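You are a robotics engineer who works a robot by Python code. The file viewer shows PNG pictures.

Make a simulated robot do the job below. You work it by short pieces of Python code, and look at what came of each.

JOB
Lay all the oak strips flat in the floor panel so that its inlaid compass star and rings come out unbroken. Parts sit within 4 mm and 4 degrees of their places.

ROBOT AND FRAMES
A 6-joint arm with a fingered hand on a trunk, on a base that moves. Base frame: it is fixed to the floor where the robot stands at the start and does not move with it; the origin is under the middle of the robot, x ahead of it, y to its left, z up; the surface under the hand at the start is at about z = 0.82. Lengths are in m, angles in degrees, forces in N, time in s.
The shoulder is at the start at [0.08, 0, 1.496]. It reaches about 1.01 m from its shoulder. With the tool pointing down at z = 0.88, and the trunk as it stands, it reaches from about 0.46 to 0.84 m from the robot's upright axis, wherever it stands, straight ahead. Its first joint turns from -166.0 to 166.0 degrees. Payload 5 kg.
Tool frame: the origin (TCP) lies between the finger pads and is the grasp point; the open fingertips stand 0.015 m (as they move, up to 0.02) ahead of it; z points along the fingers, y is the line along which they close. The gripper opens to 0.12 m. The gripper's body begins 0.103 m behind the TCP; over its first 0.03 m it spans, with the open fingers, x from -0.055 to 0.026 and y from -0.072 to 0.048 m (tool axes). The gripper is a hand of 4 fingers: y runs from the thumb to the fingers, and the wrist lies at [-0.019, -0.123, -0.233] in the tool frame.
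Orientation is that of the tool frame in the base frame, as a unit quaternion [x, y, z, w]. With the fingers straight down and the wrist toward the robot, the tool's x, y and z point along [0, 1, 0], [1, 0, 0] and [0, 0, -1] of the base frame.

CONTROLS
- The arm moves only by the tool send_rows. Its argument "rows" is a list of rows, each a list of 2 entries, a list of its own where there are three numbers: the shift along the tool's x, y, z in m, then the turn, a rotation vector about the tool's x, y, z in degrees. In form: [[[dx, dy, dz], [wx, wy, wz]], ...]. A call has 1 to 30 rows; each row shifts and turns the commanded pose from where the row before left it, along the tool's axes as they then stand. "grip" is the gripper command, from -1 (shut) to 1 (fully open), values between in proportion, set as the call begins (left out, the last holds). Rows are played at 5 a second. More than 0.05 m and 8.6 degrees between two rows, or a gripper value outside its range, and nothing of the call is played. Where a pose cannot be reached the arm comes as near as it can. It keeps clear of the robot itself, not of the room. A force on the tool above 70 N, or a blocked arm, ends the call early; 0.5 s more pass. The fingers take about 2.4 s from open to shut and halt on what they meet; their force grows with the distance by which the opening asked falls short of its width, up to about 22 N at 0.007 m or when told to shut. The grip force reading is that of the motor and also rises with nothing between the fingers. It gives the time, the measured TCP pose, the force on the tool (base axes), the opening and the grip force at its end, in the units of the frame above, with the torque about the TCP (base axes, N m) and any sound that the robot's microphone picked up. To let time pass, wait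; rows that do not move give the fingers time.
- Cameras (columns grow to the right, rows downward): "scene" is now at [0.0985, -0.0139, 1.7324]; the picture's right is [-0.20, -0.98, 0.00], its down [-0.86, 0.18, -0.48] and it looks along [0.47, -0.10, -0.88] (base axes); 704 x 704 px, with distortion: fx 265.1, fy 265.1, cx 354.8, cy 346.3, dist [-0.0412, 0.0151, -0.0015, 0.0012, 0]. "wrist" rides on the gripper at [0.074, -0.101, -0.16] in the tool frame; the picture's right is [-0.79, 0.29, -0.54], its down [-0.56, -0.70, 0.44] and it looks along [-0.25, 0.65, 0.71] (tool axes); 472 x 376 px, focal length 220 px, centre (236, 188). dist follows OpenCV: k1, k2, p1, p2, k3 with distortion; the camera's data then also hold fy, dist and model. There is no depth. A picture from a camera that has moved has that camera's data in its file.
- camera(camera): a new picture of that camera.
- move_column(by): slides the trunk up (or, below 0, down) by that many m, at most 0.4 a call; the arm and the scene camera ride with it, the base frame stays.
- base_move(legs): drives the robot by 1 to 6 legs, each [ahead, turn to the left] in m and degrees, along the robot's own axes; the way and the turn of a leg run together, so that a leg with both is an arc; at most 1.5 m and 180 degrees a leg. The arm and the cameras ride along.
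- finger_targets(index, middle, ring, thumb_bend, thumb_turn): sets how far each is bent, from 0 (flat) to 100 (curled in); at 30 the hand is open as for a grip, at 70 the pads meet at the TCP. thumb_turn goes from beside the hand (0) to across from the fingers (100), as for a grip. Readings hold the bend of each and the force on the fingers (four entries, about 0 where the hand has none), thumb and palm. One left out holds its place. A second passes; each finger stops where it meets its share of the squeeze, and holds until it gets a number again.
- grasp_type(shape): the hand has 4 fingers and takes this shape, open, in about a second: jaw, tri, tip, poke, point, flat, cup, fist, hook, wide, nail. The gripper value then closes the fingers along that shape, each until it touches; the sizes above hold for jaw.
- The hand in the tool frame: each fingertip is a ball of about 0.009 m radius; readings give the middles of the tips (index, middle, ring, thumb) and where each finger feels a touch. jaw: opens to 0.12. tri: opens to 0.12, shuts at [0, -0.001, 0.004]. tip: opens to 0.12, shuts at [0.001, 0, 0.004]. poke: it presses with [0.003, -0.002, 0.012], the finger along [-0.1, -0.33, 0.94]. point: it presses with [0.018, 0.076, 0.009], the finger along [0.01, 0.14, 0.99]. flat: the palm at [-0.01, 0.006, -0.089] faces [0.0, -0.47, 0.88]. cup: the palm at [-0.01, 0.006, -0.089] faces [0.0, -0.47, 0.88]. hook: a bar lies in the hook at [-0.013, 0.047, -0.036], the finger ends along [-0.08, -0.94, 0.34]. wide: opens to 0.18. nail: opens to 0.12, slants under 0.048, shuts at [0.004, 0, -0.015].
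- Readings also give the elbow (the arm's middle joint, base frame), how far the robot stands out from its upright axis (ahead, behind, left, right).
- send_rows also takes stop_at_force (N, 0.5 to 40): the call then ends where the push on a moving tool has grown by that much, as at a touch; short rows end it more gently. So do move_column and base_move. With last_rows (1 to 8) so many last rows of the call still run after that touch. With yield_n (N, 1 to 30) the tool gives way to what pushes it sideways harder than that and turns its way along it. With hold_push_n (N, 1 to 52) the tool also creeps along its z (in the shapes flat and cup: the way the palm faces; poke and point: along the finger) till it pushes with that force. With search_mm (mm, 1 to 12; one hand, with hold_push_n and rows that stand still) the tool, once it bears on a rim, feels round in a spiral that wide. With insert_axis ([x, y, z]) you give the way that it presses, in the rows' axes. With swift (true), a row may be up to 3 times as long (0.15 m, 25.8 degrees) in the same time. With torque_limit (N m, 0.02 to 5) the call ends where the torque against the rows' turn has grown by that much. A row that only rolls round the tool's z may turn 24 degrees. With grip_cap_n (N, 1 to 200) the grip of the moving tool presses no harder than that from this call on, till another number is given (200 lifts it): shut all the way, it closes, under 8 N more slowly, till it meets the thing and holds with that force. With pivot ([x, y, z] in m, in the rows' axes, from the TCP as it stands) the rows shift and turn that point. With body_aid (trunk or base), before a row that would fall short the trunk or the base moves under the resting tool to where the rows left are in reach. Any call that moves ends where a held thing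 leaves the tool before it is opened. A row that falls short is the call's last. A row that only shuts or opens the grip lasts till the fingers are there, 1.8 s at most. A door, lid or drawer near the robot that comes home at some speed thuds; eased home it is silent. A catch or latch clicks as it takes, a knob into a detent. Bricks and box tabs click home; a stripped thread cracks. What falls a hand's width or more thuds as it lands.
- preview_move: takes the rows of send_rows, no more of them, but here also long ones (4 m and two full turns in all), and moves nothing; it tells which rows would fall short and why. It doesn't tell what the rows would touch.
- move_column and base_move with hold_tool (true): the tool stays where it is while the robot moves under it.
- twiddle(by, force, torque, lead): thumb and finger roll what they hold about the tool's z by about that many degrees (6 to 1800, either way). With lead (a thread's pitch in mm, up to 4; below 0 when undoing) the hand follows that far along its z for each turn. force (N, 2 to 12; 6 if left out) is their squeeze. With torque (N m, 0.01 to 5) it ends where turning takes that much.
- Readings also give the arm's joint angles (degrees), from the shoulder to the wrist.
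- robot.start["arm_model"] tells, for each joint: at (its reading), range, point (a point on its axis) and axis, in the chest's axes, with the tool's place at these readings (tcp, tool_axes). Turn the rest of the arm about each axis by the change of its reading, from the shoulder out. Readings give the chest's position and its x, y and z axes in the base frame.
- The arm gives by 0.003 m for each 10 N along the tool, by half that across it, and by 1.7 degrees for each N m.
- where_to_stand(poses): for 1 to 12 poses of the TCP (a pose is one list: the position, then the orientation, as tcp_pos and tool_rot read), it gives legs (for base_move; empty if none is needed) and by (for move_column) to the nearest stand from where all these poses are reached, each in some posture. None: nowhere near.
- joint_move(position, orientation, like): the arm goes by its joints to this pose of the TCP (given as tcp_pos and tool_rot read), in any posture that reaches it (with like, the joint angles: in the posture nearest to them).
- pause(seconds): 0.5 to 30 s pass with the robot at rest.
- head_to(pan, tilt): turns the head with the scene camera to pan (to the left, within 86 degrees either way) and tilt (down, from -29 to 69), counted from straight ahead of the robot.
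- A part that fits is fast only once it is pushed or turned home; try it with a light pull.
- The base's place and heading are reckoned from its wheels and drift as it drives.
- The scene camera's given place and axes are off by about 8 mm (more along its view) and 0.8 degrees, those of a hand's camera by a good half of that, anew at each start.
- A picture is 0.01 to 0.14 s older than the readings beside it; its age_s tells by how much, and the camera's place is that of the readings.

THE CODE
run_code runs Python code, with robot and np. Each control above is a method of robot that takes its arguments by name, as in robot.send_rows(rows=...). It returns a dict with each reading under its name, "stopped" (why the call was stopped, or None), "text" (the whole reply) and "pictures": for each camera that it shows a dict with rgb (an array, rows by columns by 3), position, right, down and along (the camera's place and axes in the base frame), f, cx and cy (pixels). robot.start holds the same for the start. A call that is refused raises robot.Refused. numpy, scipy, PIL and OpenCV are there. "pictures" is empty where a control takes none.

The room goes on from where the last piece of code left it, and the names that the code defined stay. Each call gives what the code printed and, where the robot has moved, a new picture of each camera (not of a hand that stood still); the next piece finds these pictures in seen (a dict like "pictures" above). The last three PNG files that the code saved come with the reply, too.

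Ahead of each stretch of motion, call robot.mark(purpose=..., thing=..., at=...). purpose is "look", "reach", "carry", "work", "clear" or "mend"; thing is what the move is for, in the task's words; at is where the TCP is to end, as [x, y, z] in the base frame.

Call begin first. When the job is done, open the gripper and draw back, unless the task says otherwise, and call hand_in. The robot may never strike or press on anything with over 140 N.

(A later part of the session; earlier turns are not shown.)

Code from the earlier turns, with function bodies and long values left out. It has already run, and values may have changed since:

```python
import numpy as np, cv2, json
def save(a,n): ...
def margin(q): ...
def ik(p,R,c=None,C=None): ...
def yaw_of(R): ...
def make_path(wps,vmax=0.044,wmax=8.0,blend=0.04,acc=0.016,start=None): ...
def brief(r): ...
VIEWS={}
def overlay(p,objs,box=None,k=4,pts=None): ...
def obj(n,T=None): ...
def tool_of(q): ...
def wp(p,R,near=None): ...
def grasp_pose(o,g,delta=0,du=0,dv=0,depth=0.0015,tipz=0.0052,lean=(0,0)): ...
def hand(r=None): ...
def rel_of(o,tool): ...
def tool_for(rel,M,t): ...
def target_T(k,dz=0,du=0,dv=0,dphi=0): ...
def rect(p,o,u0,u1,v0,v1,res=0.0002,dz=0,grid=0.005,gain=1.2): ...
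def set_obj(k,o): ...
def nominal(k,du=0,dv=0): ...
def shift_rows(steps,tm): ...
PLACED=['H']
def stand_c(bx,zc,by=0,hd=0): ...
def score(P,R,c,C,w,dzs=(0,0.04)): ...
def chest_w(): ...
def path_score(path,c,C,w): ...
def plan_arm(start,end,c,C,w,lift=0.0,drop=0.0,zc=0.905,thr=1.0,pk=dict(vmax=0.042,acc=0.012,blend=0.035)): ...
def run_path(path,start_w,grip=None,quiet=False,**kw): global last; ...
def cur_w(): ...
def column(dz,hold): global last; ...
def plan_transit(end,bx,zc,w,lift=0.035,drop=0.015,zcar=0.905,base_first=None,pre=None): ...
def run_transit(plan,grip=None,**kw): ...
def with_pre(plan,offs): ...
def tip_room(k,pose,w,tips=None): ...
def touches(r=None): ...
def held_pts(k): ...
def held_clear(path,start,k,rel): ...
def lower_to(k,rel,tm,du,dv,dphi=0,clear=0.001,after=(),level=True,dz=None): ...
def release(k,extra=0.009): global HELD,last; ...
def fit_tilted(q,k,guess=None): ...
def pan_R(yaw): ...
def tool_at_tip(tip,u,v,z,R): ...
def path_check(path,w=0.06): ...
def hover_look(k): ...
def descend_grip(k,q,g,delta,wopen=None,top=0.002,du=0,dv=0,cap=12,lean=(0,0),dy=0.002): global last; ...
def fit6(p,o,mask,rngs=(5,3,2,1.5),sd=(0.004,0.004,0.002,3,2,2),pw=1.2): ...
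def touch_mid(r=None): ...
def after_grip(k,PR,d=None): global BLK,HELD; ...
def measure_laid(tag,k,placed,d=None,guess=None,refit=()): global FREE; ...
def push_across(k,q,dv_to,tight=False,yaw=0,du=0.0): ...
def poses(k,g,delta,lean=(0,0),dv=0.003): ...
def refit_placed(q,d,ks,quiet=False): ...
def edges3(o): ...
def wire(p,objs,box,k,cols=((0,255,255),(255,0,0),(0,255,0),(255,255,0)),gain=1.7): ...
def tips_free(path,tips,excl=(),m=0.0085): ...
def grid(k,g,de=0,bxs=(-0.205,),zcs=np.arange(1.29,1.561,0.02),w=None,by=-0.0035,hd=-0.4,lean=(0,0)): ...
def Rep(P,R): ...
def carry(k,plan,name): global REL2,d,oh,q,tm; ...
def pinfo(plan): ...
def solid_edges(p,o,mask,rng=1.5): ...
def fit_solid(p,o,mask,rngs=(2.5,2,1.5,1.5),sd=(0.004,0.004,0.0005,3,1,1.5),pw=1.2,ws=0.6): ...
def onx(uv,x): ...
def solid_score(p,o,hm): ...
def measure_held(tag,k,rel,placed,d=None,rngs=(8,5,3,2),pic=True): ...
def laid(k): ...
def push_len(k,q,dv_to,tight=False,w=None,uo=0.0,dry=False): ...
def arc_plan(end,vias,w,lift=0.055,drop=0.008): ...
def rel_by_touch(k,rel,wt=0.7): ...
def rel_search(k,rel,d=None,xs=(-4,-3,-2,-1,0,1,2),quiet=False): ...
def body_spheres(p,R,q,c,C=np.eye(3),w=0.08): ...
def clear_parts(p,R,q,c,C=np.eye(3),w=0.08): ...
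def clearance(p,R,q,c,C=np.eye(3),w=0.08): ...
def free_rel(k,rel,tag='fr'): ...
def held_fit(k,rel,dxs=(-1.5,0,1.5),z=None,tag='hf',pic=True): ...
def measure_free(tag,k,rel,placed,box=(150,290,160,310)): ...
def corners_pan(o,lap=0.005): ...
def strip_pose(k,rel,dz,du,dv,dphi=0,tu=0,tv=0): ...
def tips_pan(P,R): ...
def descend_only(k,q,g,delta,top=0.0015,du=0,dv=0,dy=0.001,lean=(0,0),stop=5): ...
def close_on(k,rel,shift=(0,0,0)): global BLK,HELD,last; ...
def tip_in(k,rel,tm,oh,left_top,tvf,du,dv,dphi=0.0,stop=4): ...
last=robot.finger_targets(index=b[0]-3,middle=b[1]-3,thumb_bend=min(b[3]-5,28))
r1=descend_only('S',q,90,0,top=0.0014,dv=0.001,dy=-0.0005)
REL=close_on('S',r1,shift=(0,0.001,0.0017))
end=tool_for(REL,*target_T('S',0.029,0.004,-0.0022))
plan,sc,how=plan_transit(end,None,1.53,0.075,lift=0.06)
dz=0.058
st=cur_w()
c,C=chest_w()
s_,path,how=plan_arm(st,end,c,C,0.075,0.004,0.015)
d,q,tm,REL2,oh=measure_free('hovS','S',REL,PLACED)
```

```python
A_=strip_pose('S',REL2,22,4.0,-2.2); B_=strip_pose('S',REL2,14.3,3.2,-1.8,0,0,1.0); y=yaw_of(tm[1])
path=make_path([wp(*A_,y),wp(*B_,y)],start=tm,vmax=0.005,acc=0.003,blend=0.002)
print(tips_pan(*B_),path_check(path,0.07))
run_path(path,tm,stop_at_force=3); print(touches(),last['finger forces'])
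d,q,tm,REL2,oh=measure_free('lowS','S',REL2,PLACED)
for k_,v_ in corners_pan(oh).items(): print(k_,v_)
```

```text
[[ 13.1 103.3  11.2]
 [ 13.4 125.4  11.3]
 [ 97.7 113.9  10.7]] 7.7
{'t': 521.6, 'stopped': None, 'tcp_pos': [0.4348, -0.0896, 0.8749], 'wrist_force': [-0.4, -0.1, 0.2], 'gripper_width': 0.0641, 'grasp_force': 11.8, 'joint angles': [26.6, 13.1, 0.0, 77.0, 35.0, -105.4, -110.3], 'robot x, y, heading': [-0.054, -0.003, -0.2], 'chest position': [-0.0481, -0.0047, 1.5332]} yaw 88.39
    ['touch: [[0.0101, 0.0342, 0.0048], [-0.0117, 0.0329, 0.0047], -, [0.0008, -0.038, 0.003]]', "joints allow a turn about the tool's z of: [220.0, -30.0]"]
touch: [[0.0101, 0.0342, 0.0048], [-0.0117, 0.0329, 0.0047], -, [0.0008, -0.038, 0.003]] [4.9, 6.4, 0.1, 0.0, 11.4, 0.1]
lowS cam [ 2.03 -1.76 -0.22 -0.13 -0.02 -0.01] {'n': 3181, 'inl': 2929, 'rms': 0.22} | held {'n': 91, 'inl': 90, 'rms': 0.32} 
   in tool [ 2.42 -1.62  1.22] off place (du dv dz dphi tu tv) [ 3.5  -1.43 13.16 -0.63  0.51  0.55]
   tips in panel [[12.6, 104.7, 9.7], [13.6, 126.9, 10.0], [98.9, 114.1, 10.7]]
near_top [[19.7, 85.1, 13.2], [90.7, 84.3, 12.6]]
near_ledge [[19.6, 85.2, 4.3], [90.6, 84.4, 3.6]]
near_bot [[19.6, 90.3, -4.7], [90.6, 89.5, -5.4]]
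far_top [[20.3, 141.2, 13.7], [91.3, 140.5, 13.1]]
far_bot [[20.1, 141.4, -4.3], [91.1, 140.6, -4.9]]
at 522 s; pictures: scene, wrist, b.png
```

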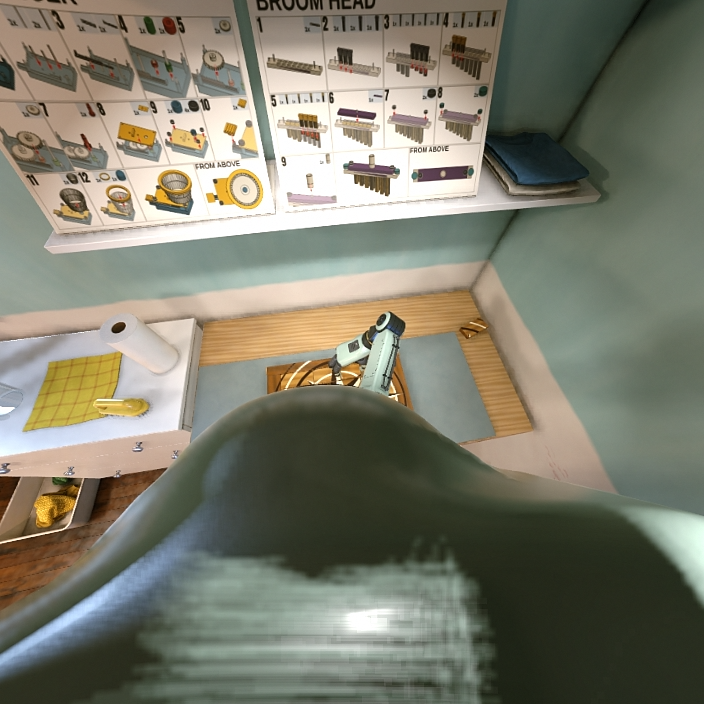

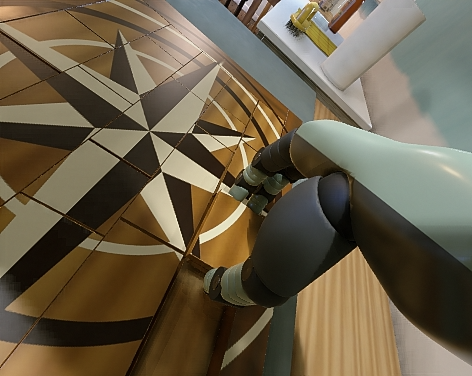

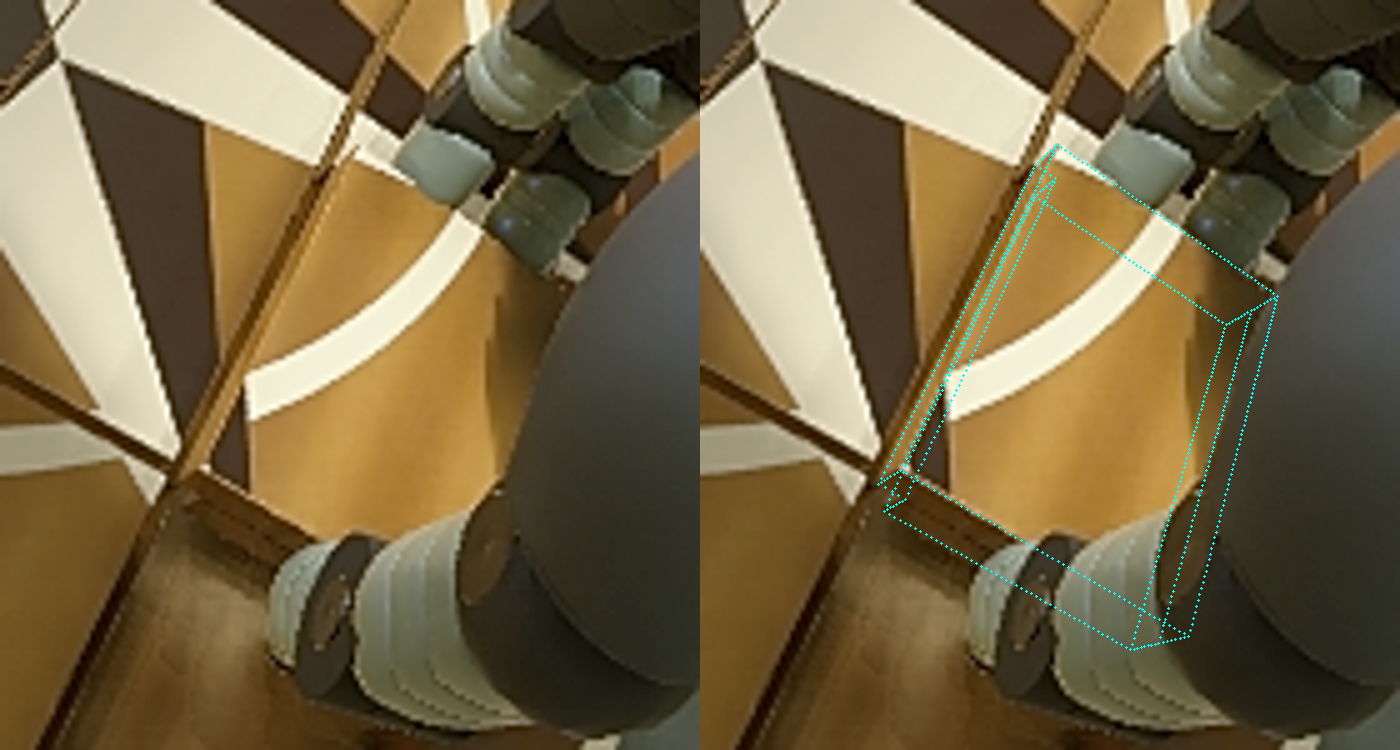

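```python
tip_in('S',REL2,tm,oh,13.5,8.0,3.0,-0.9,dphi=0.1)
d,q,tm,REL2,oh=measure_free('lowS','S',REL2,PLACED)
for k_,v_ in corners_pan(oh).items(): print(k_,v_)
```

```text
[[12.1, 104.7, 10.8], [12.8, 126.9, 10.7], [97.7, 115.1, 0.5]] 8.6
{'t': 523.1, 'stopped': None, 'tcp_pos': [0.4362, -0.0909, 0.8717], 'wrist_force': [0.1, -0.3, -1.0], 'gripper_width': 0.0642, 'grasp_force': 11.8, 'joint angles': [29.4, 16.4, 0.0, 68.4, 40.2, -106.6, -114.3], 'robot x, y, heading': [-0.054, -0.003, -0.2], 'chest position': [-0.0481, -0.0048, 1.5332]} yaw 89.13
    ['touch: [[0.0104, 0.0345, 0.0046], [-0.0121, 0.0343, 0.0039], -, [0.0001, -0.0384, 0.0029]]', "joints allow a turn about the tool's z of: [220.0, -30.0]"]
touch: [[0.0104, 0.0345, 0.0046], [-0.0121, 0.0343, 0.0039], -, [0.0001, -0.0384, 0.0029]] [4.8, 6.5, 0.1, 0.0, 11.3, 0.1]
lowS cam [ 1.28 -0.67  0.22 -0.03  0.01 -0.11] {'n': 3138, 'inl': 2838, 'rms': 0.23} | held {'n': 93, 'inl': 92, 'rms': 0.27} 
   in tool [ 1.95 -1.88  1.08] off place (du dv dz dphi tu tv) [ 3.27 -0.83  8.28  0.52 -0.03  7.83]
   tips in panel [[12.9, 104.5, 11.1], [12.8, 126.5, 10.4], [97.1, 115.6, 0.6]]
near_top [[20.4, 85.0, 13.1], [90.7, 85.6, 3.4]]
near_ledge [[19.1, 85.0, 4.2], [89.5, 85.6, -5.5]]
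near_bot [[17.9, 90.0, -4.7], [88.2, 90.6, -14.4]]
far_top [[19.8, 141.1, 13.1], [90.2, 141.8, 3.4]]
far_bot [[17.4, 141.1, -4.7], [87.7, 141.7, -14.4]]
at 523 s; pictures: scene, wrist, b.png
```

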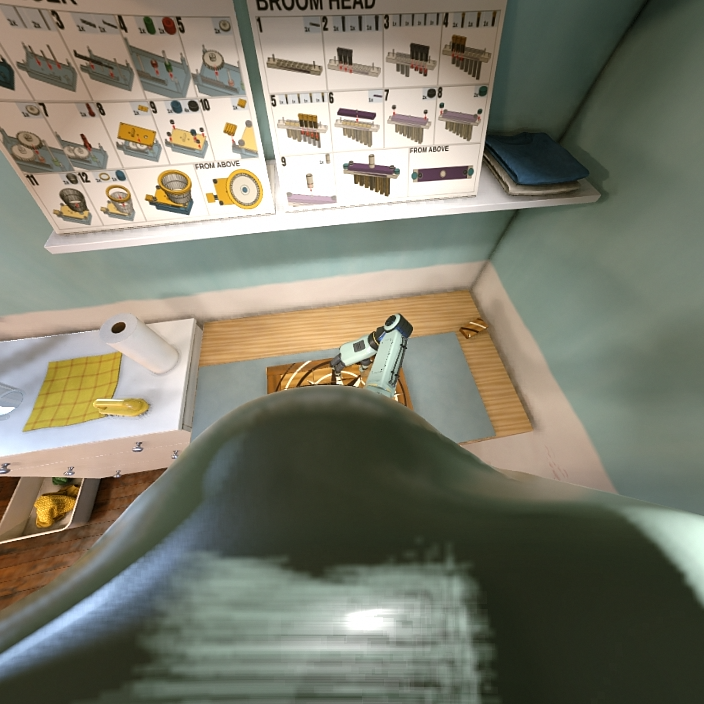

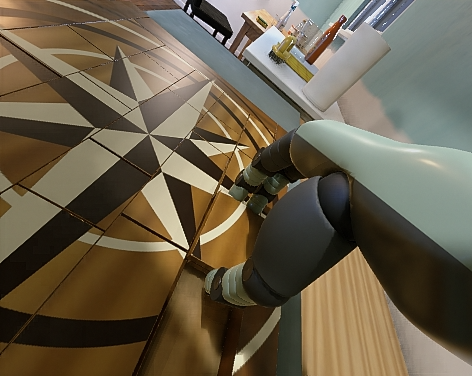

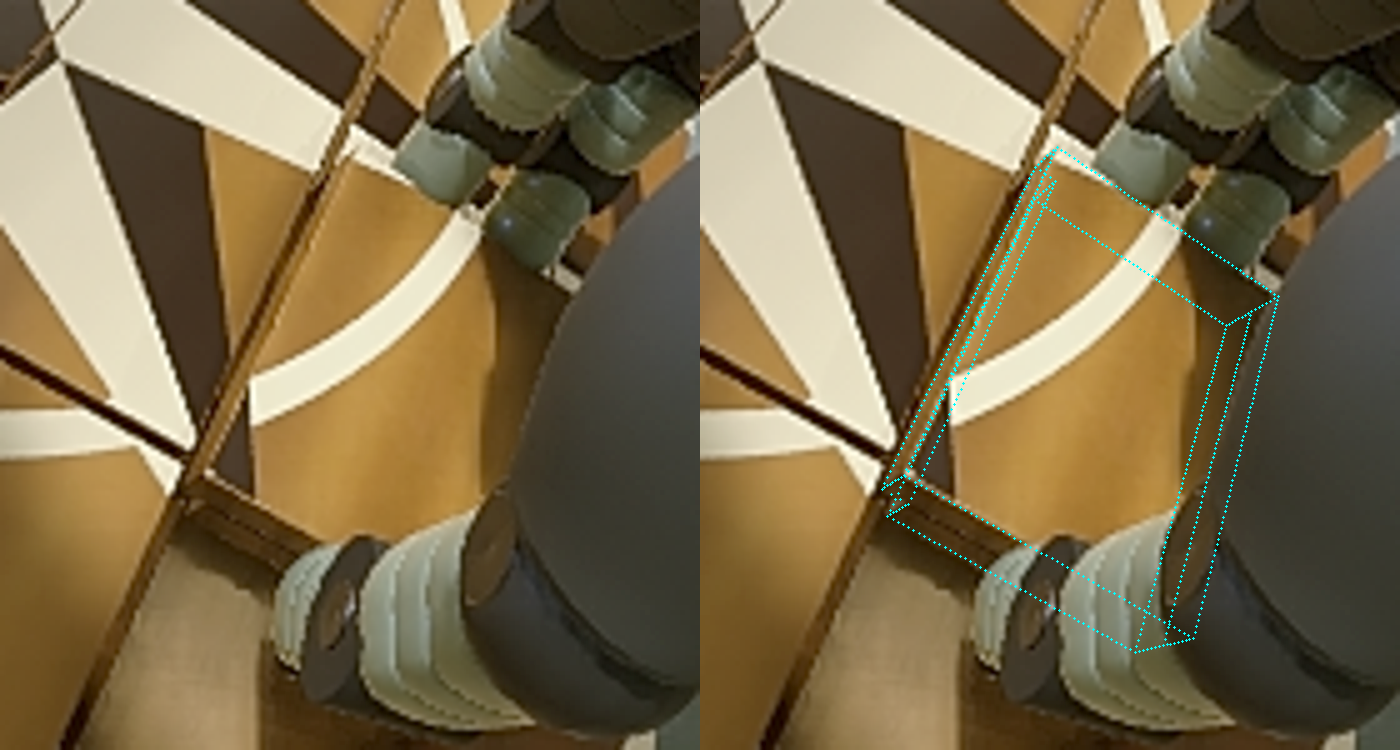

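```python
oh=nominal('S',0.0005,-0.0008)
q=release('S',extra=0.010)
tm=tool_of(q); print(tips_pan(*tm).tolist())
```

```text
w 0.0773 F 0.0 [0.1, 0.0, 0.0, 0.0, 0.0, 0.1] tips [[0.0123, 0.0474, 0.0048], [-0.0123, 0.048, 0.0052], [-0.0326, -0.0082, -0.0675], [-0.0009, -0.049, 0.0027]] force [-0.6, -0.2, -0.2]
no touch
laidS179 S flat [ 1.9  -0.23  0.2 ] {'n': 117, 'inl': 115, 'rms': 0.18} | free [ 3.48 -0.92  2.14  0.14  0.02 -1.13] {'n': 117, 'inl': 114, 'rms': 0.12}
   cam [ 1.24 -0.64  0.37 -0.05  0.01 -0.12] {'n': 3189, 'inl': 2890, 'rms': 0.24}
[[6.2, 102.6, 12.0], [5.3, 127.2, 11.4], [101.8, 116.6, 0.1]]
at 525 s; pictures: scene, wrist, a.png
```

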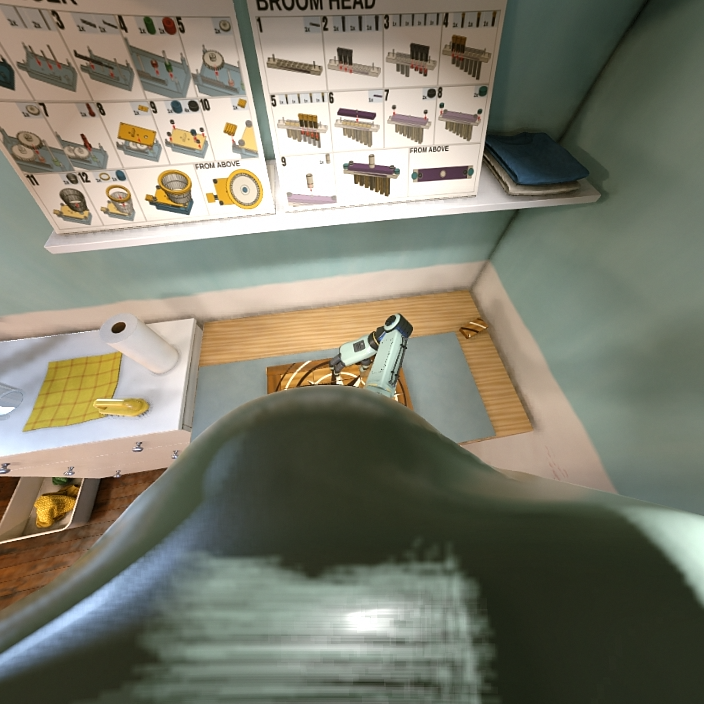

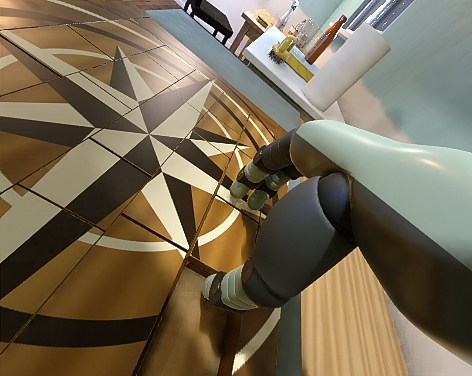

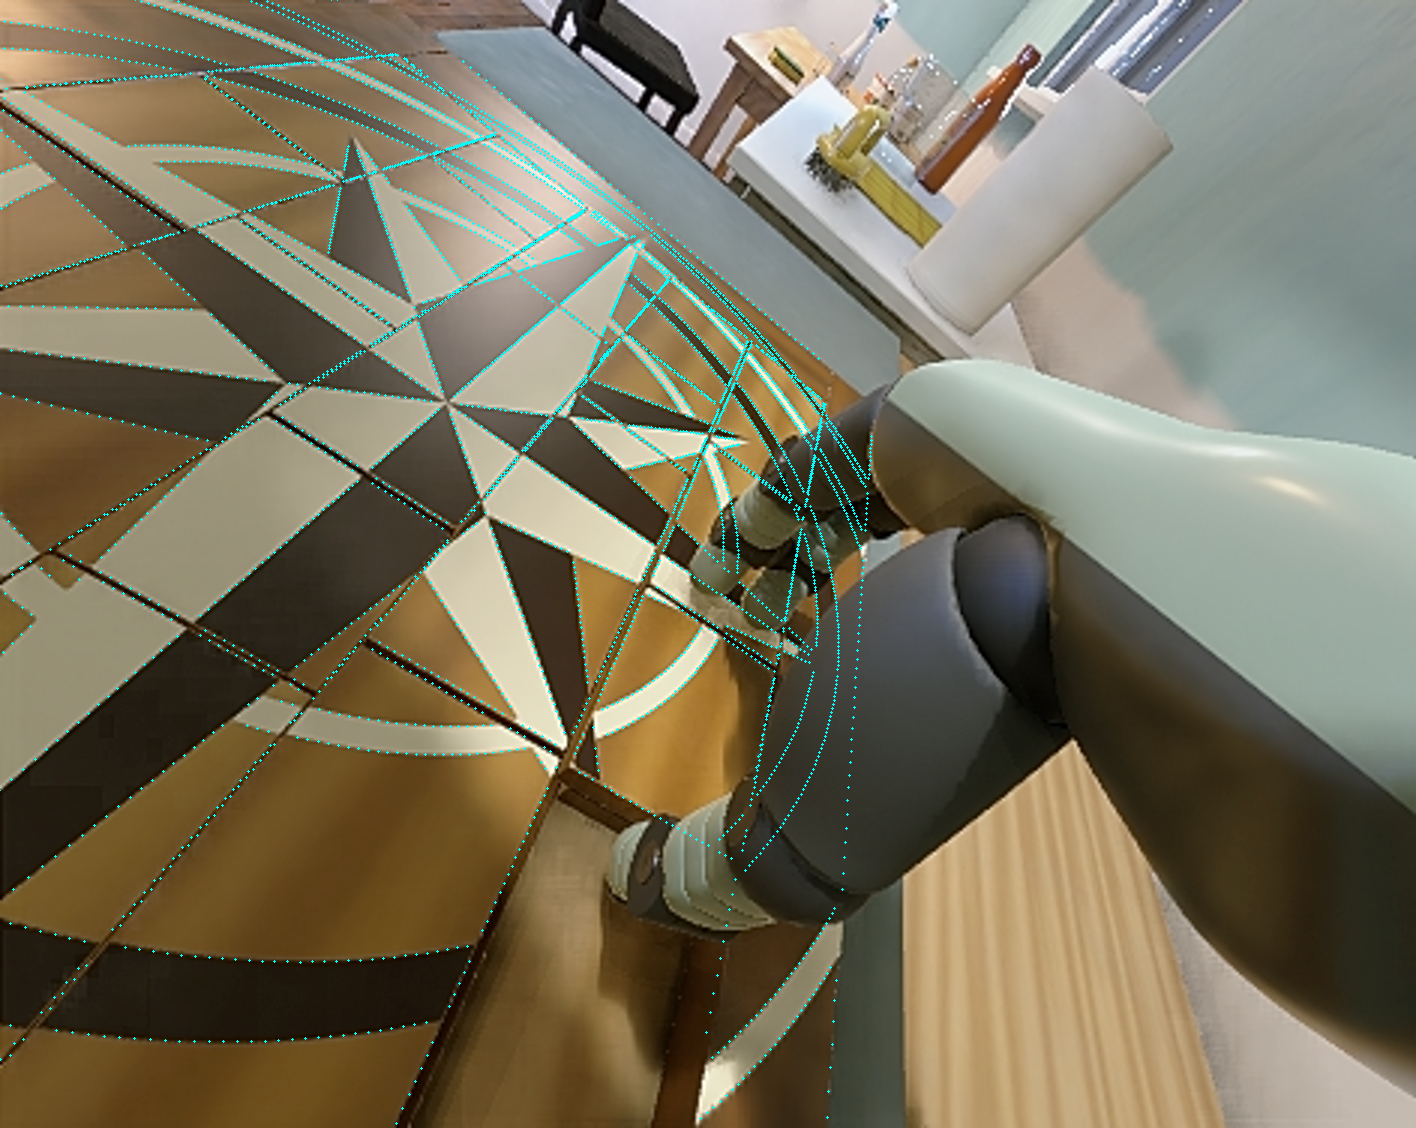

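```python
robot.mark(purpose='work',thing='oak strip: push it home along the row',at=Rep(tm[0]+[0,0.0105,0],tm[1]))
last=robot.send_rows(rows=shift_rows([(-0.002,-0.0005,-0.0003),(-0.003,-0.0005,-0.0003),(-0.0025,0,0),(-0.002,0,0),(-0.001,0,0)],tm),stop_at_force=4); brief(last); print(touches(),last['finger forces'])
d,q,out=measure_laid('pushS','S',PLACED,guess=nominal('S',-0.0015,-0.0005),refit=('J',)); tm=tool_of(q); print(tips_pan(*tm).tolist())
save(rect(q,obj('PAN'),-0.03,0.15,0.05,0.16,res=0.00016,grid=0.005,gain=1.5),'a.png')
```

```text
{'t': 526.1, 'stopped': None, 'tcp_pos': [0.4344, -0.0809, 0.87], 'wrist_force': [0.2, -2.5, 1.2], 'gripper_width': 0.0823, 'grasp_force': 0.1, 'joint angles': [28.4, 15.4, 0.0, 69.9, 40.4, -106.2, -113.3], 'robot x, y, heading': [-0.054, -0.003, -0.2], 'chest position': [-0.0483, -0.0052, 1.5332]} yaw 89.03
    ['touch: [-, -, -, [-0.0004, -0.0435, 0.0044]]', "joints allow a turn about the tool's z of: [220.0, -30.0]"]
touch: [-, -, -, [-0.0004, -0.0435, 0.0044]] [0.0, 0.1, 0.0, 0.1, 2.7, 0.1]
pushS S flat [-1.75 -1.16  0.12] {'n': 113, 'inl': 109, 'rms': 0.25} | free [-0.14 -1.9   2.21  0.02 -0.18 -1.25] {'n': 113, 'inl': 107, 'rms': 0.13}
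pushS J flat [-1.57 -1.07  0.13] {'n': 104, 'inl': 98, 'rms': 0.18} | free [-0.5  -1.33  0.66  0.16 -0.61 -0.32] {'n': 106, 'inl': 98, 'rms': 0.24}
   cam [ 1.34  0.9  -0.12 -0.12  0.03 -0.07] {'n': 2987, 'inl': 2695, 'rms': 0.24}
[[-3.8, 103.1, 10.4], [-4.5, 125.7, 10.5], [93.9, 114.4, -2.6]]
at 526 s; pictures: scene, wrist, a.png
```

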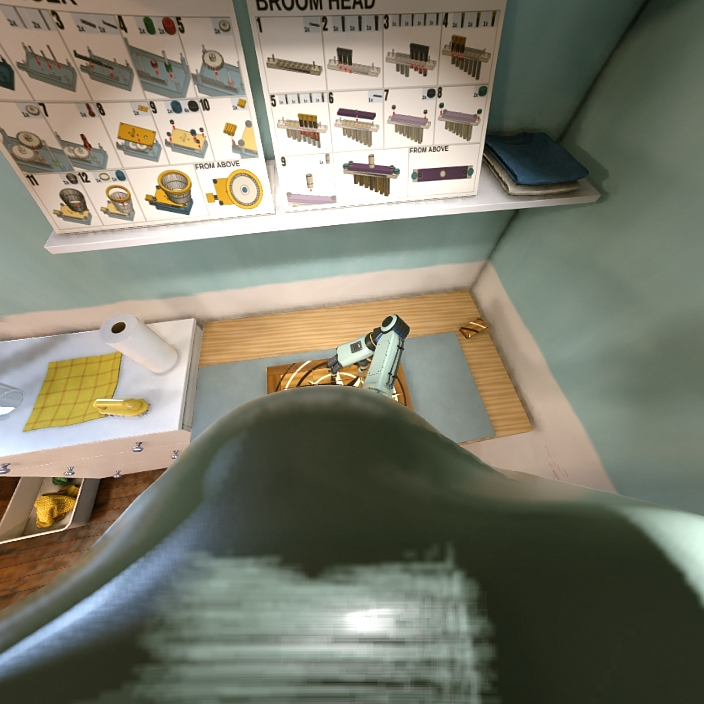

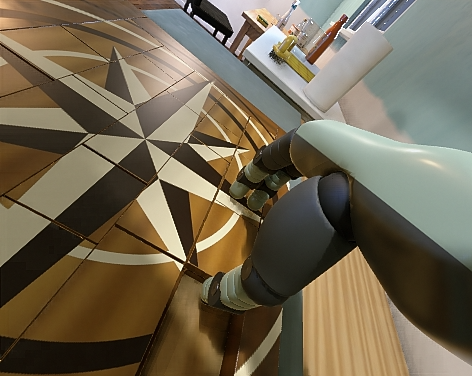

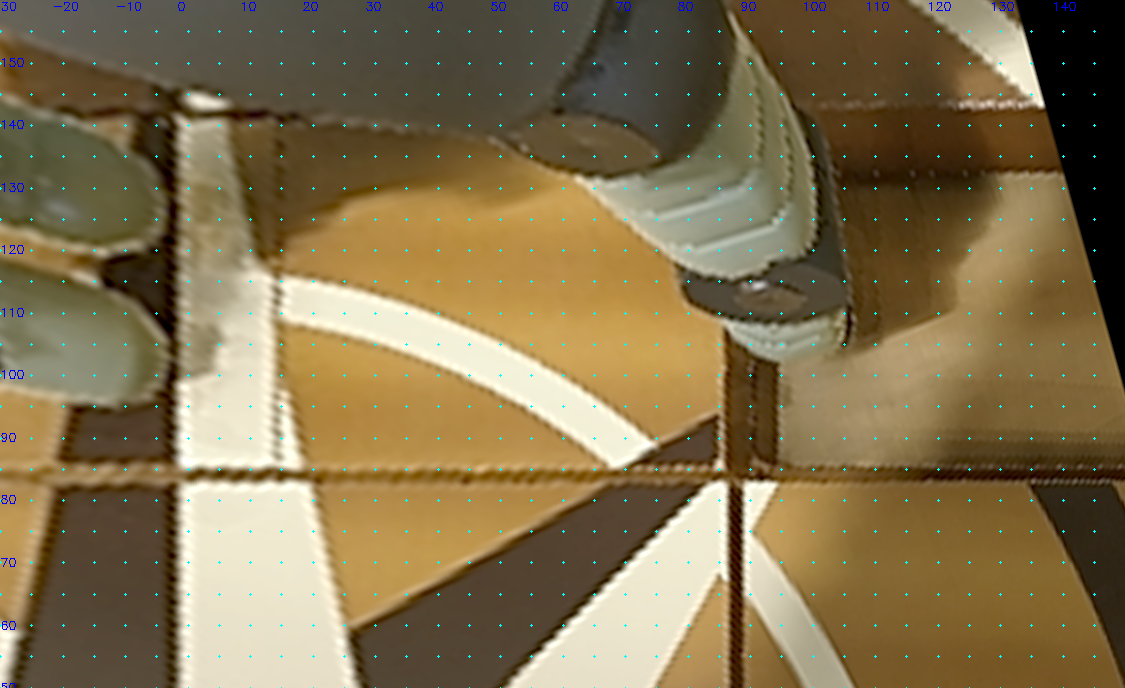

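```python
set_obj('S',out['S']); set_obj('J',out['J'])
o=obj('P'); P,R=grasp_pose(o,-90,0,0,0.002,depth=0.004); P=P+R[:,1]*-0.008
for bx in(-0.048,-0.03,-0.015,0.0):
    row=[]
    for z in(1.30,1.33,1.36,1.38,1.40,1.42):
        cc,CC=stand_c(bx,z,-0.003,-0.05); qq=ik(P,R,cc,CC)
        row.append('--' if qq is None else 'el%.0f m%.0f'%(qq[3],margin(qq)))
    print(bx,row)
cc,CC=stand_c(-0.015,1.36,-0.003,-0.05); qq=ik(P,R,cc,CC); print(np.round(qq,1),np.round(np.array(clear_parts(P,R,qq,cc,CC,0.136))*1e3,1))
rel=rel_of(o,(P-R[:,1]*-0.008,R)); b=strip_pose('P',rel,14,0,0)
for bx in(-0.03,-0.015,0.0): print(bx,[round(score(*b,*stand_c(bx,z,-0.003,-0.05),0.11,(0,0.02)),1) for z in(1.40,1.42,1.44,1.46)])
```

```text
-0.048 ['el39 m37', 'el31 m29', '--', '--', '--', '--']
-0.03 ['el45 m43', 'el39 m37', 'el31 m29', 'el21 m19', '--', '--']
-0.015 ['el50 m48', 'el45 m43', 'el38 m36', 'el32 m30', 'el22 m20', '--']
0.0 ['el54 m49', 'el49 m47', 'el43 m41', 'el38 m36', 'el32 m30', 'el21 m19']
[ 50.6  49.7   0.   38.  -15.2 -53.7  24.9] [  9.6 172.4 758.1 715.3 172.6 225.4]
-0.03 [np.float64(5.5), np.float64(8.2), np.float64(10.9), np.float64(13.5)]
-0.015 [np.float64(5.5), np.float64(8.2), np.float64(10.9), np.float64(13.6)]
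0.0 [np.float64(5.5), np.float64(8.2), np.float64(10.9), np.float64(13.7)]
at 526 s; pictures: none, as the robot has not moved
```

```python
print(type(VIEWS), list(VIEWS)[-1] if not isinstance(VIEWS,dict) else list(VIEWS.keys())[-3:])
vs=VIEWS.values() if isinstance(VIEWS,dict) else VIEWS
seen_=[]
for d_ in vs:
    try:
        r=d_['r']; cp=r['chest position']; key=(round(cp[0],2),round(cp[2],2))
        if key not in seen_: seen_.append(key)
    except Exception as e: pass
print(seen_)
```

```text
<class 'dict'> [('lowS178', 'wrist'), ('laidS179179', 'wrist'), ('pushS180', 'wrist')]
[(0.0, 1.5), (-0.21, 1.5), (-0.21, 1.34), (-0.01, 1.55), (-0.02, 1.55), (-0.02, 1.56), (-0.2, 1.55), (-0.14, 1.35), (-0.13, 1.35), (-0.2, 1.35), (0.01, 1.27), (-0.16, 1.27), (-0.01, 1.27), (-0.2, 1.36), (-0.11, 1.41), (-0.1, 1.41), (-0.11, 1.51), (-0.1, 1.51), (-0.02, 1.45), (-0.02, 1.33), (-0.18, 1.5), (-0.12, 1.5), (-0.12, 1.56), (-0.05, 1.47), (-0.05, 1.52), (-0.05, 1.48), (-0.05, 1.53)]
at 526 s; pictures: none, as the robot has not moved
```

```python
o=obj('P'); P,R=grasp_pose(o,-90,0,0,0.002,depth=0.004); hov=(P+R[:,1]*-0.024+[0,0,0.030],R)
plan,sc,how=plan_transit(hov,-0.015,1.36,0.12,lift=0.035,drop=0.008)
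pl=with_pre(plan,[(0,-0.003,0.001)])
tips=np.array(last['fingertips'])[[0,1,3]]
print(sc,how,pinfo(plan),tips_free(pl[0][1],tips)); print([ (p.round(3).tolist(),round(yaw_of(R_))) for p,R_ in pl[0][1]][::2])
for t in ((0.8,),(0.6,)):
    try:
        p2,s2,h2=plan_transit(hov,-0.015,1.36,0.12,lift=0.035,drop=0.008,base_first=t); print(s2,h2,pinfo(p2))
    except Exception as e: print(t,e)
```

```text
5.660762373942859 (0.8, 0, ('col', 'base'), (0, 0, 0.5), (0, 0, 0.5), array([ 0.498, -0.51 ,  0.905]), -39) [('arm', 20), ('col', -0.173), ('base', 0.031), ('arm2', '')] [  0.3   1.4  16.7  35.   34.2  33.3  28.3  27.   27.8  28.9  32.1  33.5  48.   74.6 105.1 124.  143.3 163.  177.5 186.3 189.2]
[([0.437, -0.078, 0.871], 89), ([0.438, -0.079, 0.896], 89), ([0.444, -0.125, 0.905], 75), ([0.452, -0.178, 0.905], 59), ([0.459, -0.232, 0.905], 43), ([0.467, -0.286, 0.905], 27), ([0.474, -0.34, 0.905], 11), ([0.482, -0.394, 0.905], -4), ([0.49, -0.448, 0.905], -20), ([0.496, -0.495, 0.905], -34), ([0.498, -0.51, 0.905], -39)]
5.660762373942859 (0.8, 0, ('col', 'base'), (0, 0, 0.5), (0, 0, 0.5), array([ 0.498, -0.51 ,  0.905]), -39) [('arm', 20), ('col', -0.173), ('base', 0.031), ('arm2', '')]
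5.663097506737273 (0.6, 0, ('col', 'base'), (0, 0, 0.5), (0, 0, 0.5), array([ 0.483, -0.401,  0.905]), -7) [('arm', 16), ('col', -0.173), ('base', 0.031), ('arm2', '')]
at 526 s; pictures: none, as the robot has not moved
```

```python
robot.mark(purpose='reach',thing='last oak strip, for the right end of the far row',at=Rep(P,R))
run_transit(pl,grip=1.0,stop_at_force=None) if False else run_transit(pl,grip=1.0)
hand(); print(last['bend'])
q=hover_look('P')
tm=tool_of(q); print('tool in model',tm[0].round(4),round(yaw_of(tm[1]),1))
```

```text
{'t': 534.0, 'stopped': None, 'tcp_pos': [0.4924, -0.5153, 0.9044], 'wrist_force': [0.7, -0.5, 0.3], 'gripper_width': 0.1143, 'grasp_force': 0.0, 'joint angles': [51.7, 31.3, 0.0, 83.0, 8.3, -78.4, -12.1], 'robot x, y, heading': [-0.054, -0.003, -0.2], 'chest position': [-0.0482, -0.006, 1.3604]} yaw -38.82
{'t': 535.2, 'stopped': None, 'tcp_pos': [0.5245, -0.5145, 0.9019], 'wrist_force': [0.1, -0.1, -0.7], 'gripper_width': 0.1143, 'grasp_force': 0.1, 'joint angles': [51.7, 31.3, 0.0, 82.9, 8.3, -78.3, -12.2], 'robot x, y, heading': [-0.0181, -0.0052, -0.4], 'chest position': [-0.0136, -0.0045, 1.3594]} yaw -38.82
st14 drift [2.3  1.78 0.13] {'n': 740, 'inl': 713, 'rms': 0.16} base [-0.0113 -0.0035  1.3594] hd -0.16
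{'t': 537.3, 'stopped': None, 'tcp_pos': [0.5385, -0.6193, 0.8744], 'wrist_force': [0.3, -0.5, -0.5], 'gripper_width': 0.1143, 'grasp_force': 0.1, 'joint angles': [50.1, 44.7, 0.0, 53.4, -13.6, -63.8, 22.2], 'robot x, y, heading': [-0.0183, -0.0052, -0.4], 'chest position': [-0.0161, -0.0036, 1.3609]} yaw -70.55
    ["joints allow a turn about the tool's z of: [40.0, -60.0]"]
w 0.1143 F 0.1 [0.0, 0.1, 0.0, 0.0, 0.1, 0.0] tips [[0.0127, 0.0687, 0.0038], [-0.0108, 0.0689, 0.0045], [-0.033, -0.0089, -0.0656], [-0.0002, -0.0706, 0.0018]] force [0.3, -0.5, -0.5]
[31.0, 30.0, 95.0, 33.0, 97.0]
cam [-0.5  2.5 -0.7] {'P': (160, 0.19, [0.0, -0.0, 0.0])}
('P',) x=0.5524 y=-0.6433 phi=19.5645 u0=0.0883 u1=0.1994 v0=0.0861 v1=0.1423 dz=-0.0001 tu=-0.5971 tv=0.1280
tool in model [ 0.5427 -0.6153  0.8744] -70.5
at 537 s; pictures: scene, wrist, a.png
```

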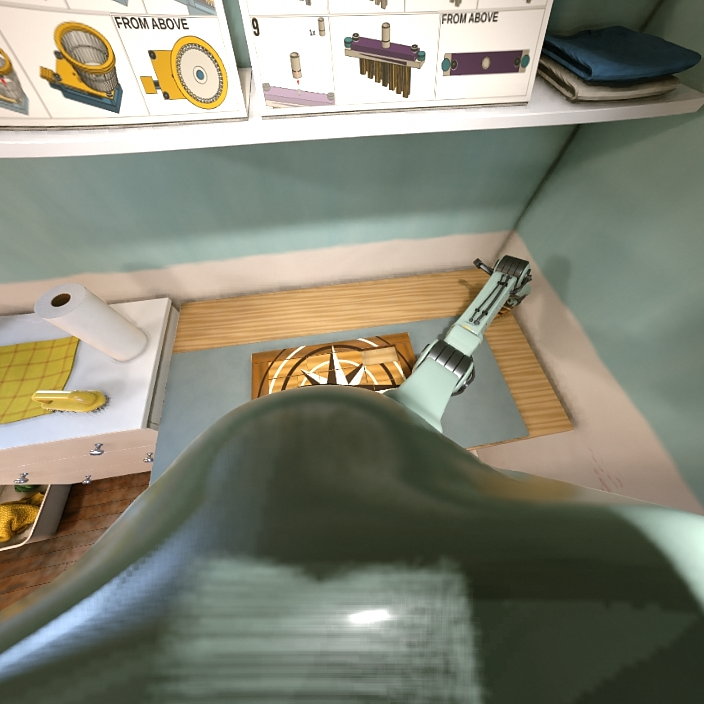

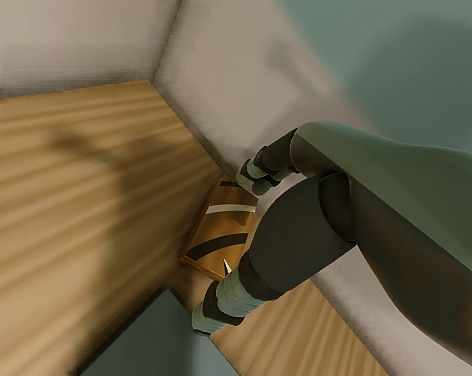

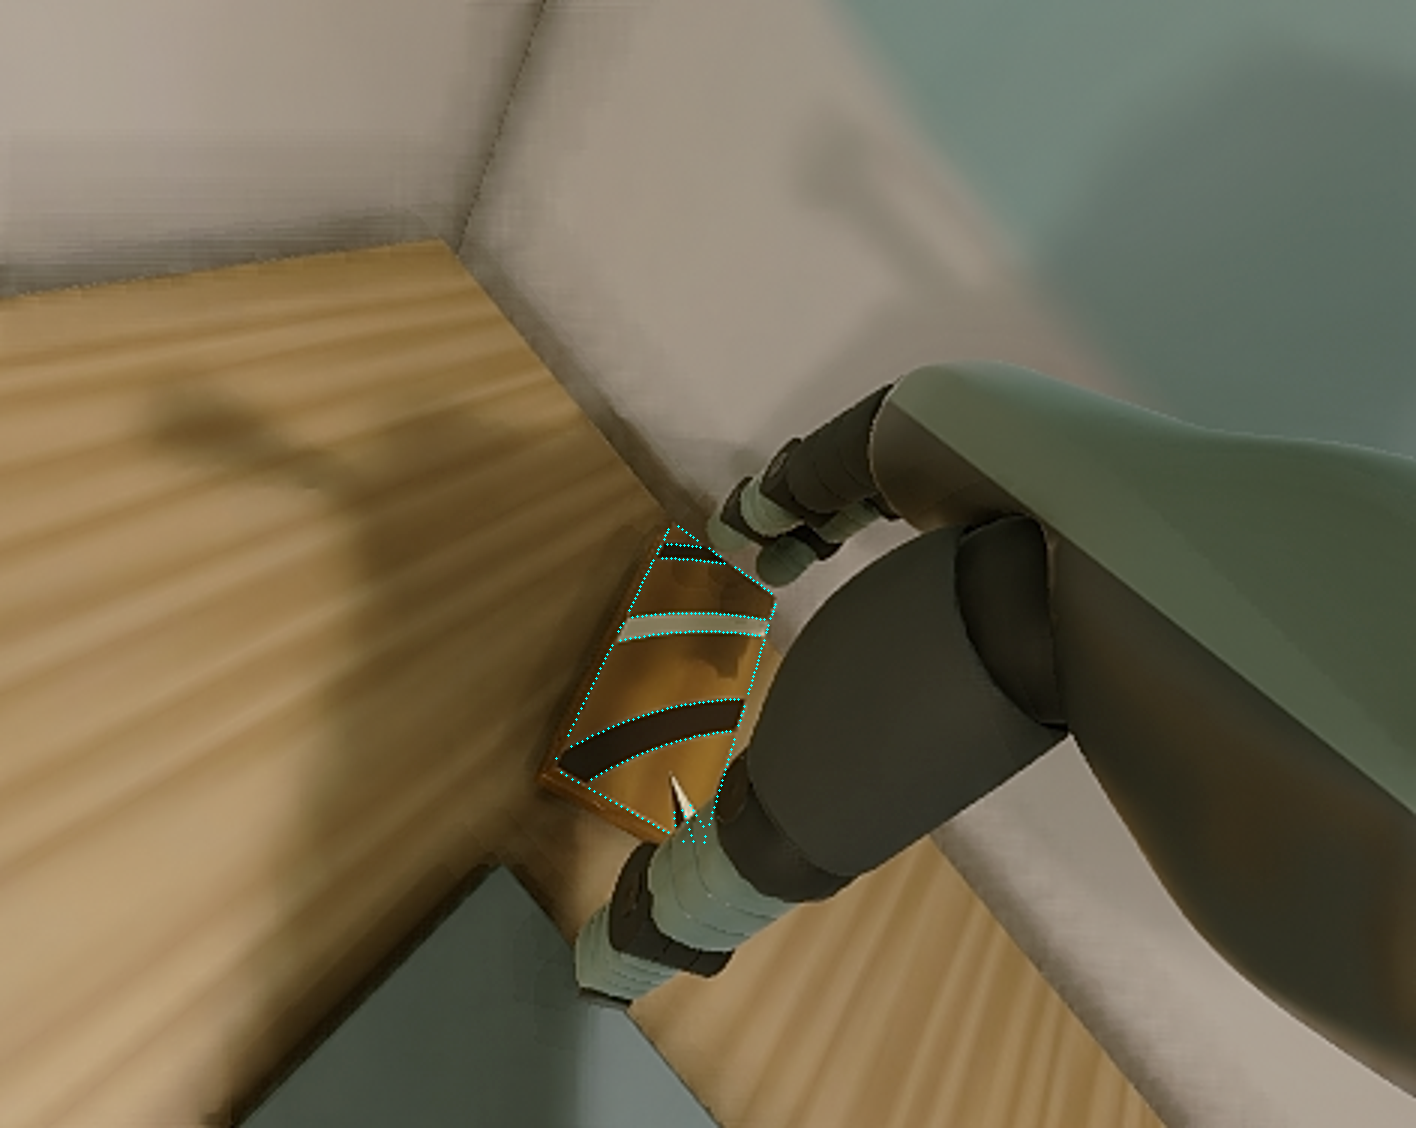

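```python
def backp(p,uv,z):
    u,v=uv; dvec=np.array(p['right'])*(u-p['cx'])/p['f']+np.array(p['down'])*(v-p['cy'])/p['f']+np.array(p['along']); t=(z-p['position'][2])/dvec[2]; return np.array(p['position'])+dvec*t
print([k for k in q.keys()])
zt=obj('P')['z']-0.018
f3=lambda x,y:((x+0.5)/3-0.5,(y+0.5)/3-0.5)
for nm,uv,z in (('mat corner',f3(503,866),zt+0.012),('mat edge',f3(718,1126),zt+0.012),('table corner',f3(442,240),zt),('table edge',f3(655,497),zt),('table edge2',f3(1165,1126),zt),('table edge3',f3(932,836),zt)):
    X=backp(q,uv,z); print(nm,X.round(4),'to wall %.1f'%((X[1]+0.730+0.021*(X[0]-0.298))*1e3))
P,R=grasp_pose(obj('P'),-90,0,0,0.002,depth=0.004); Pf=P+R[:,1]*-0.008
print('thumb',(Pf+R@np.array([0,-0.0706,0.002])).round(4))
```

```text
['position', 'right', 'down', 'along', 'f', 'cx', 'cy', 'age_s', 'rgb', 'sd']
mat corner [ 0.5472 -0.5538  0.834 ] to wall 181.4
mat edge [ 0.4523 -0.5516  0.834 ] to wall 181.6
table corner [ 0.7574 -0.7058  0.822 ] to wall 33.8
table edge [ 0.6099 -0.704   0.822 ] to wall 32.5
table edge2 [ 0.2434 -0.694   0.822 ] to wall 34.8
table edge3 [ 0.4125 -0.6997  0.822 ] to wall 32.7
thumb [ 0.5256 -0.5672  0.8394]
at 537 s; pictures: none, as the robot has not moved
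```

```python
last=robot.finger_targets(index=24,middle=26); hand(); print(last['bend'])
tips=np.array(last['fingertips']); yf=min(tips[0,1],tips[1,1]); dyP=0.0556+0.009+0.0045-yf; print('dy',dyP)
P,R=grasp_pose(obj('P'),-90,0,0,0.002,depth=0.0052-0.001); Pf=P+R[:,1]*dyP
tm=tool_of(q); y=yaw_of(tm[1]); mid=(Pf+[0,0,0.019]-R[:,1]*0.002,R)
path=make_path([wp(*mid,y)],start=tm,vmax=0.005,acc=0.004)
print(path_check(path,2*yf-0.018))
run_path(path,tm,stop_at_force=3)
q=hover_look('P'); tm=tool_of(q); print('off the aim (tool axes)',(R.T@(tm[0]-Pf)*1e3).round(1))
```

```text
w 0.1329 F 0.0 [0.0, 0.0, 0.0, 0.0, 0.0, 0.0] tips [[0.0085, 0.0782, -0.0002], [-0.0141, 0.0778, 0.0039], [-0.033, -0.0089, -0.0656], [-0.0002, -0.0706, 0.0018]] force [-0.5, -0.5, -0.3]
[25.0, 26.0, 95.0, 30.0, 97.0]
dy -0.0087
5.9
{'t': 540.1, 'stopped': None, 'tcp_pos': [0.5439, -0.6376, 0.859], 'wrist_force': [-0.8, -0.2, 0.4], 'gripper_width': 0.1345, 'grasp_force': 0.2, 'joint angles': [50.6, 49.0, 0.0, 42.4, -14.6, -57.0, 23.6], 'robot x, y, heading': [-0.0183, -0.0052, -0.4], 'chest position': [-0.016, -0.0039, 1.3609]} yaw -70.55
    ["joints allow a turn about the tool's z of: [20.0, -40.0]"]
cam [ 0.3  0.2 -0.4] {'P': (122, 0.18, [0.0, 0.0, -0.0])}
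('P',) x=0.5525 y=-0.6433 phi=19.6211 u0=0.0883 u1=0.1994 v0=0.0861 v1=0.1423 dz=-0.0001 tu=-0.5971 tv=0.1280
off the aim (tool axes) [ -1.1   0.9 -17.5]
at 540 s; pictures: scene, wrist, a.png
```

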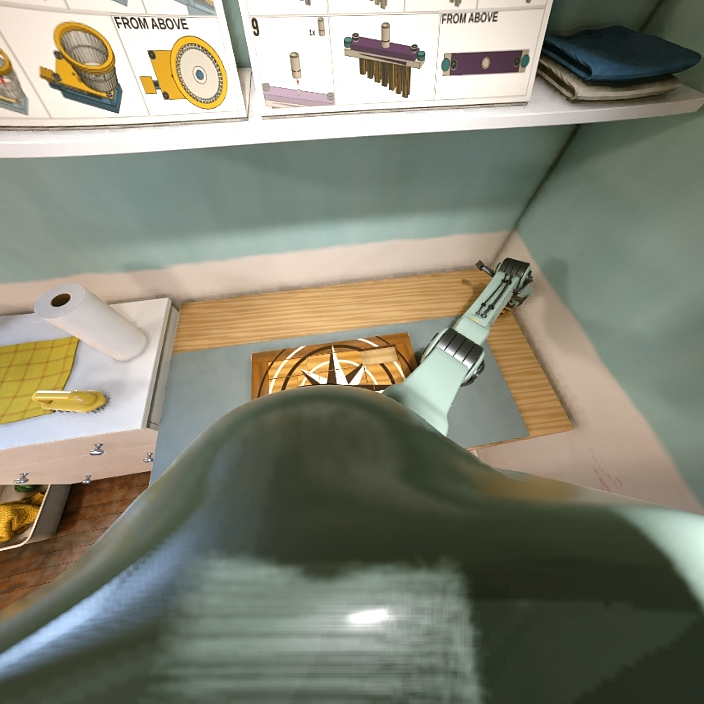

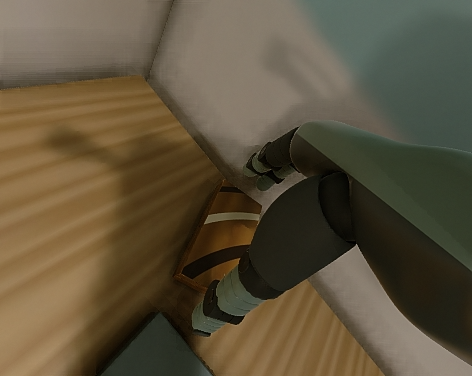

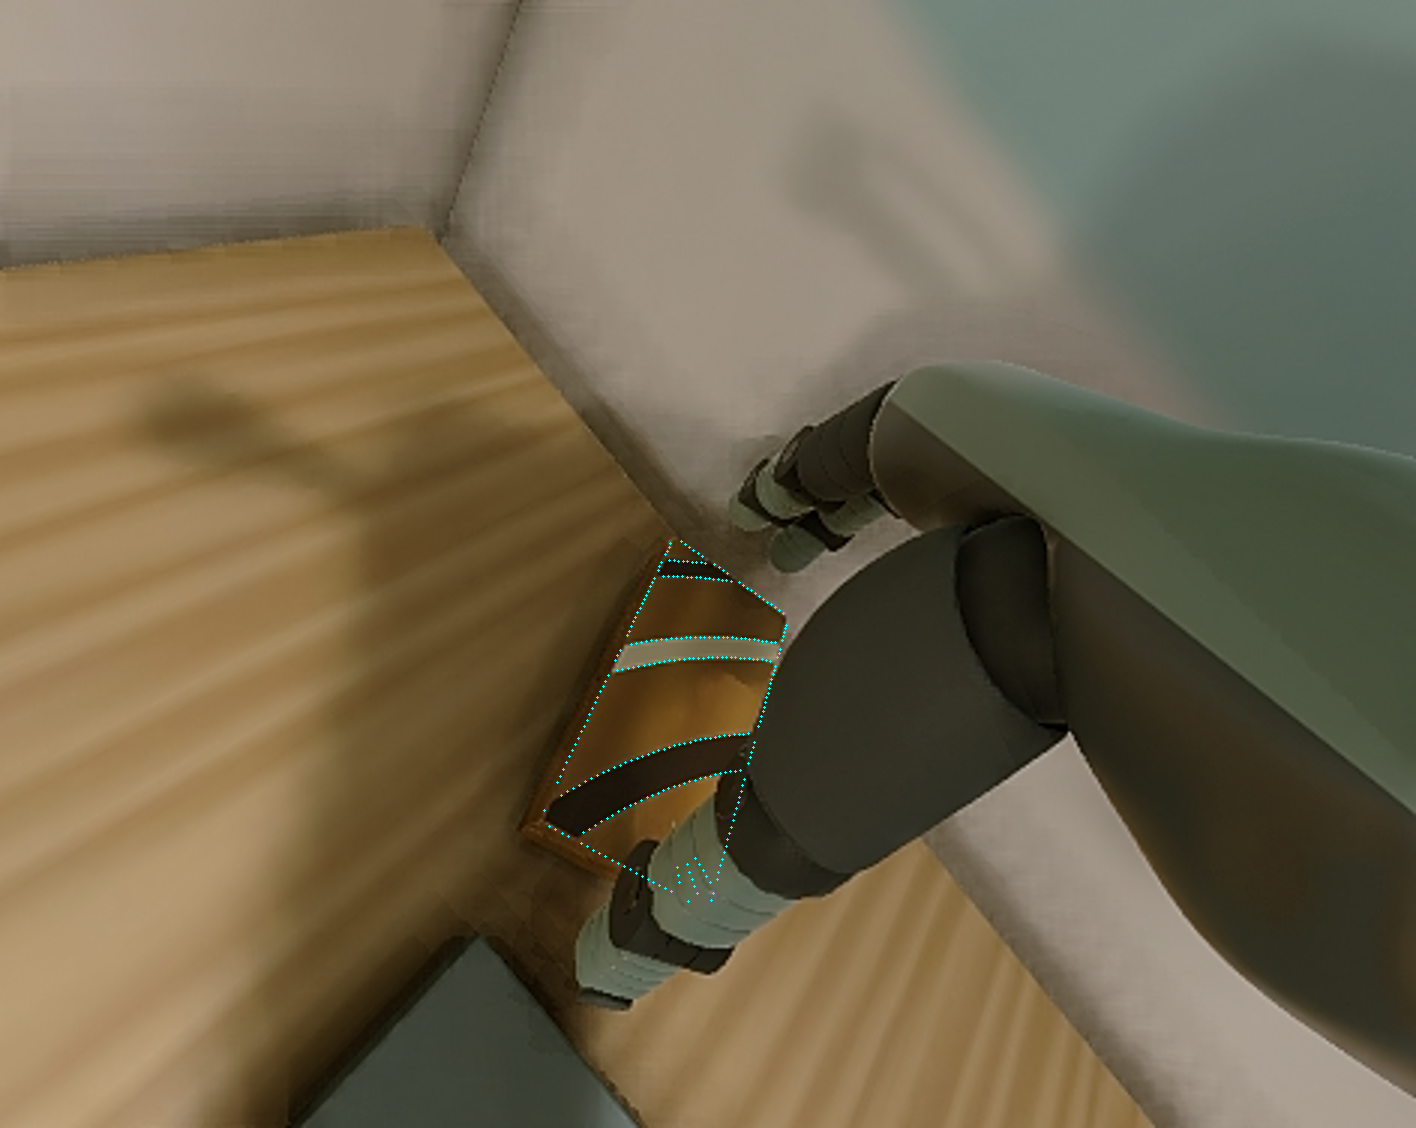

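```python
r1=descend_only('P',q,-90,0,top=0.0010,dv=0.0015,dy=-0.0085,stop=3); hand()
```

```text
reading error [ 1.2 -0.2 -0.1] force [-0.6, 0.3, 0.5] no touch
expected in tool [-2.62  7.92  0.91] seen [-2.4   9.29  0.76] {'n': 70, 'inl': 62, 'rms': 0.13}
w 0.1346 F 0.4 [0.1, 0.0, 0.0, 0.1, 0.1, 0.0] tips [[0.0092, 0.0789, -0.0009], [-0.0141, 0.0778, 0.0039], [-0.033, -0.0089, -0.0656], [-0.0002, -0.0706, 0.0018]] force [-0.6, 0.3, 0.5]
at 541 s; pictures: scene, wrist, a.png
```

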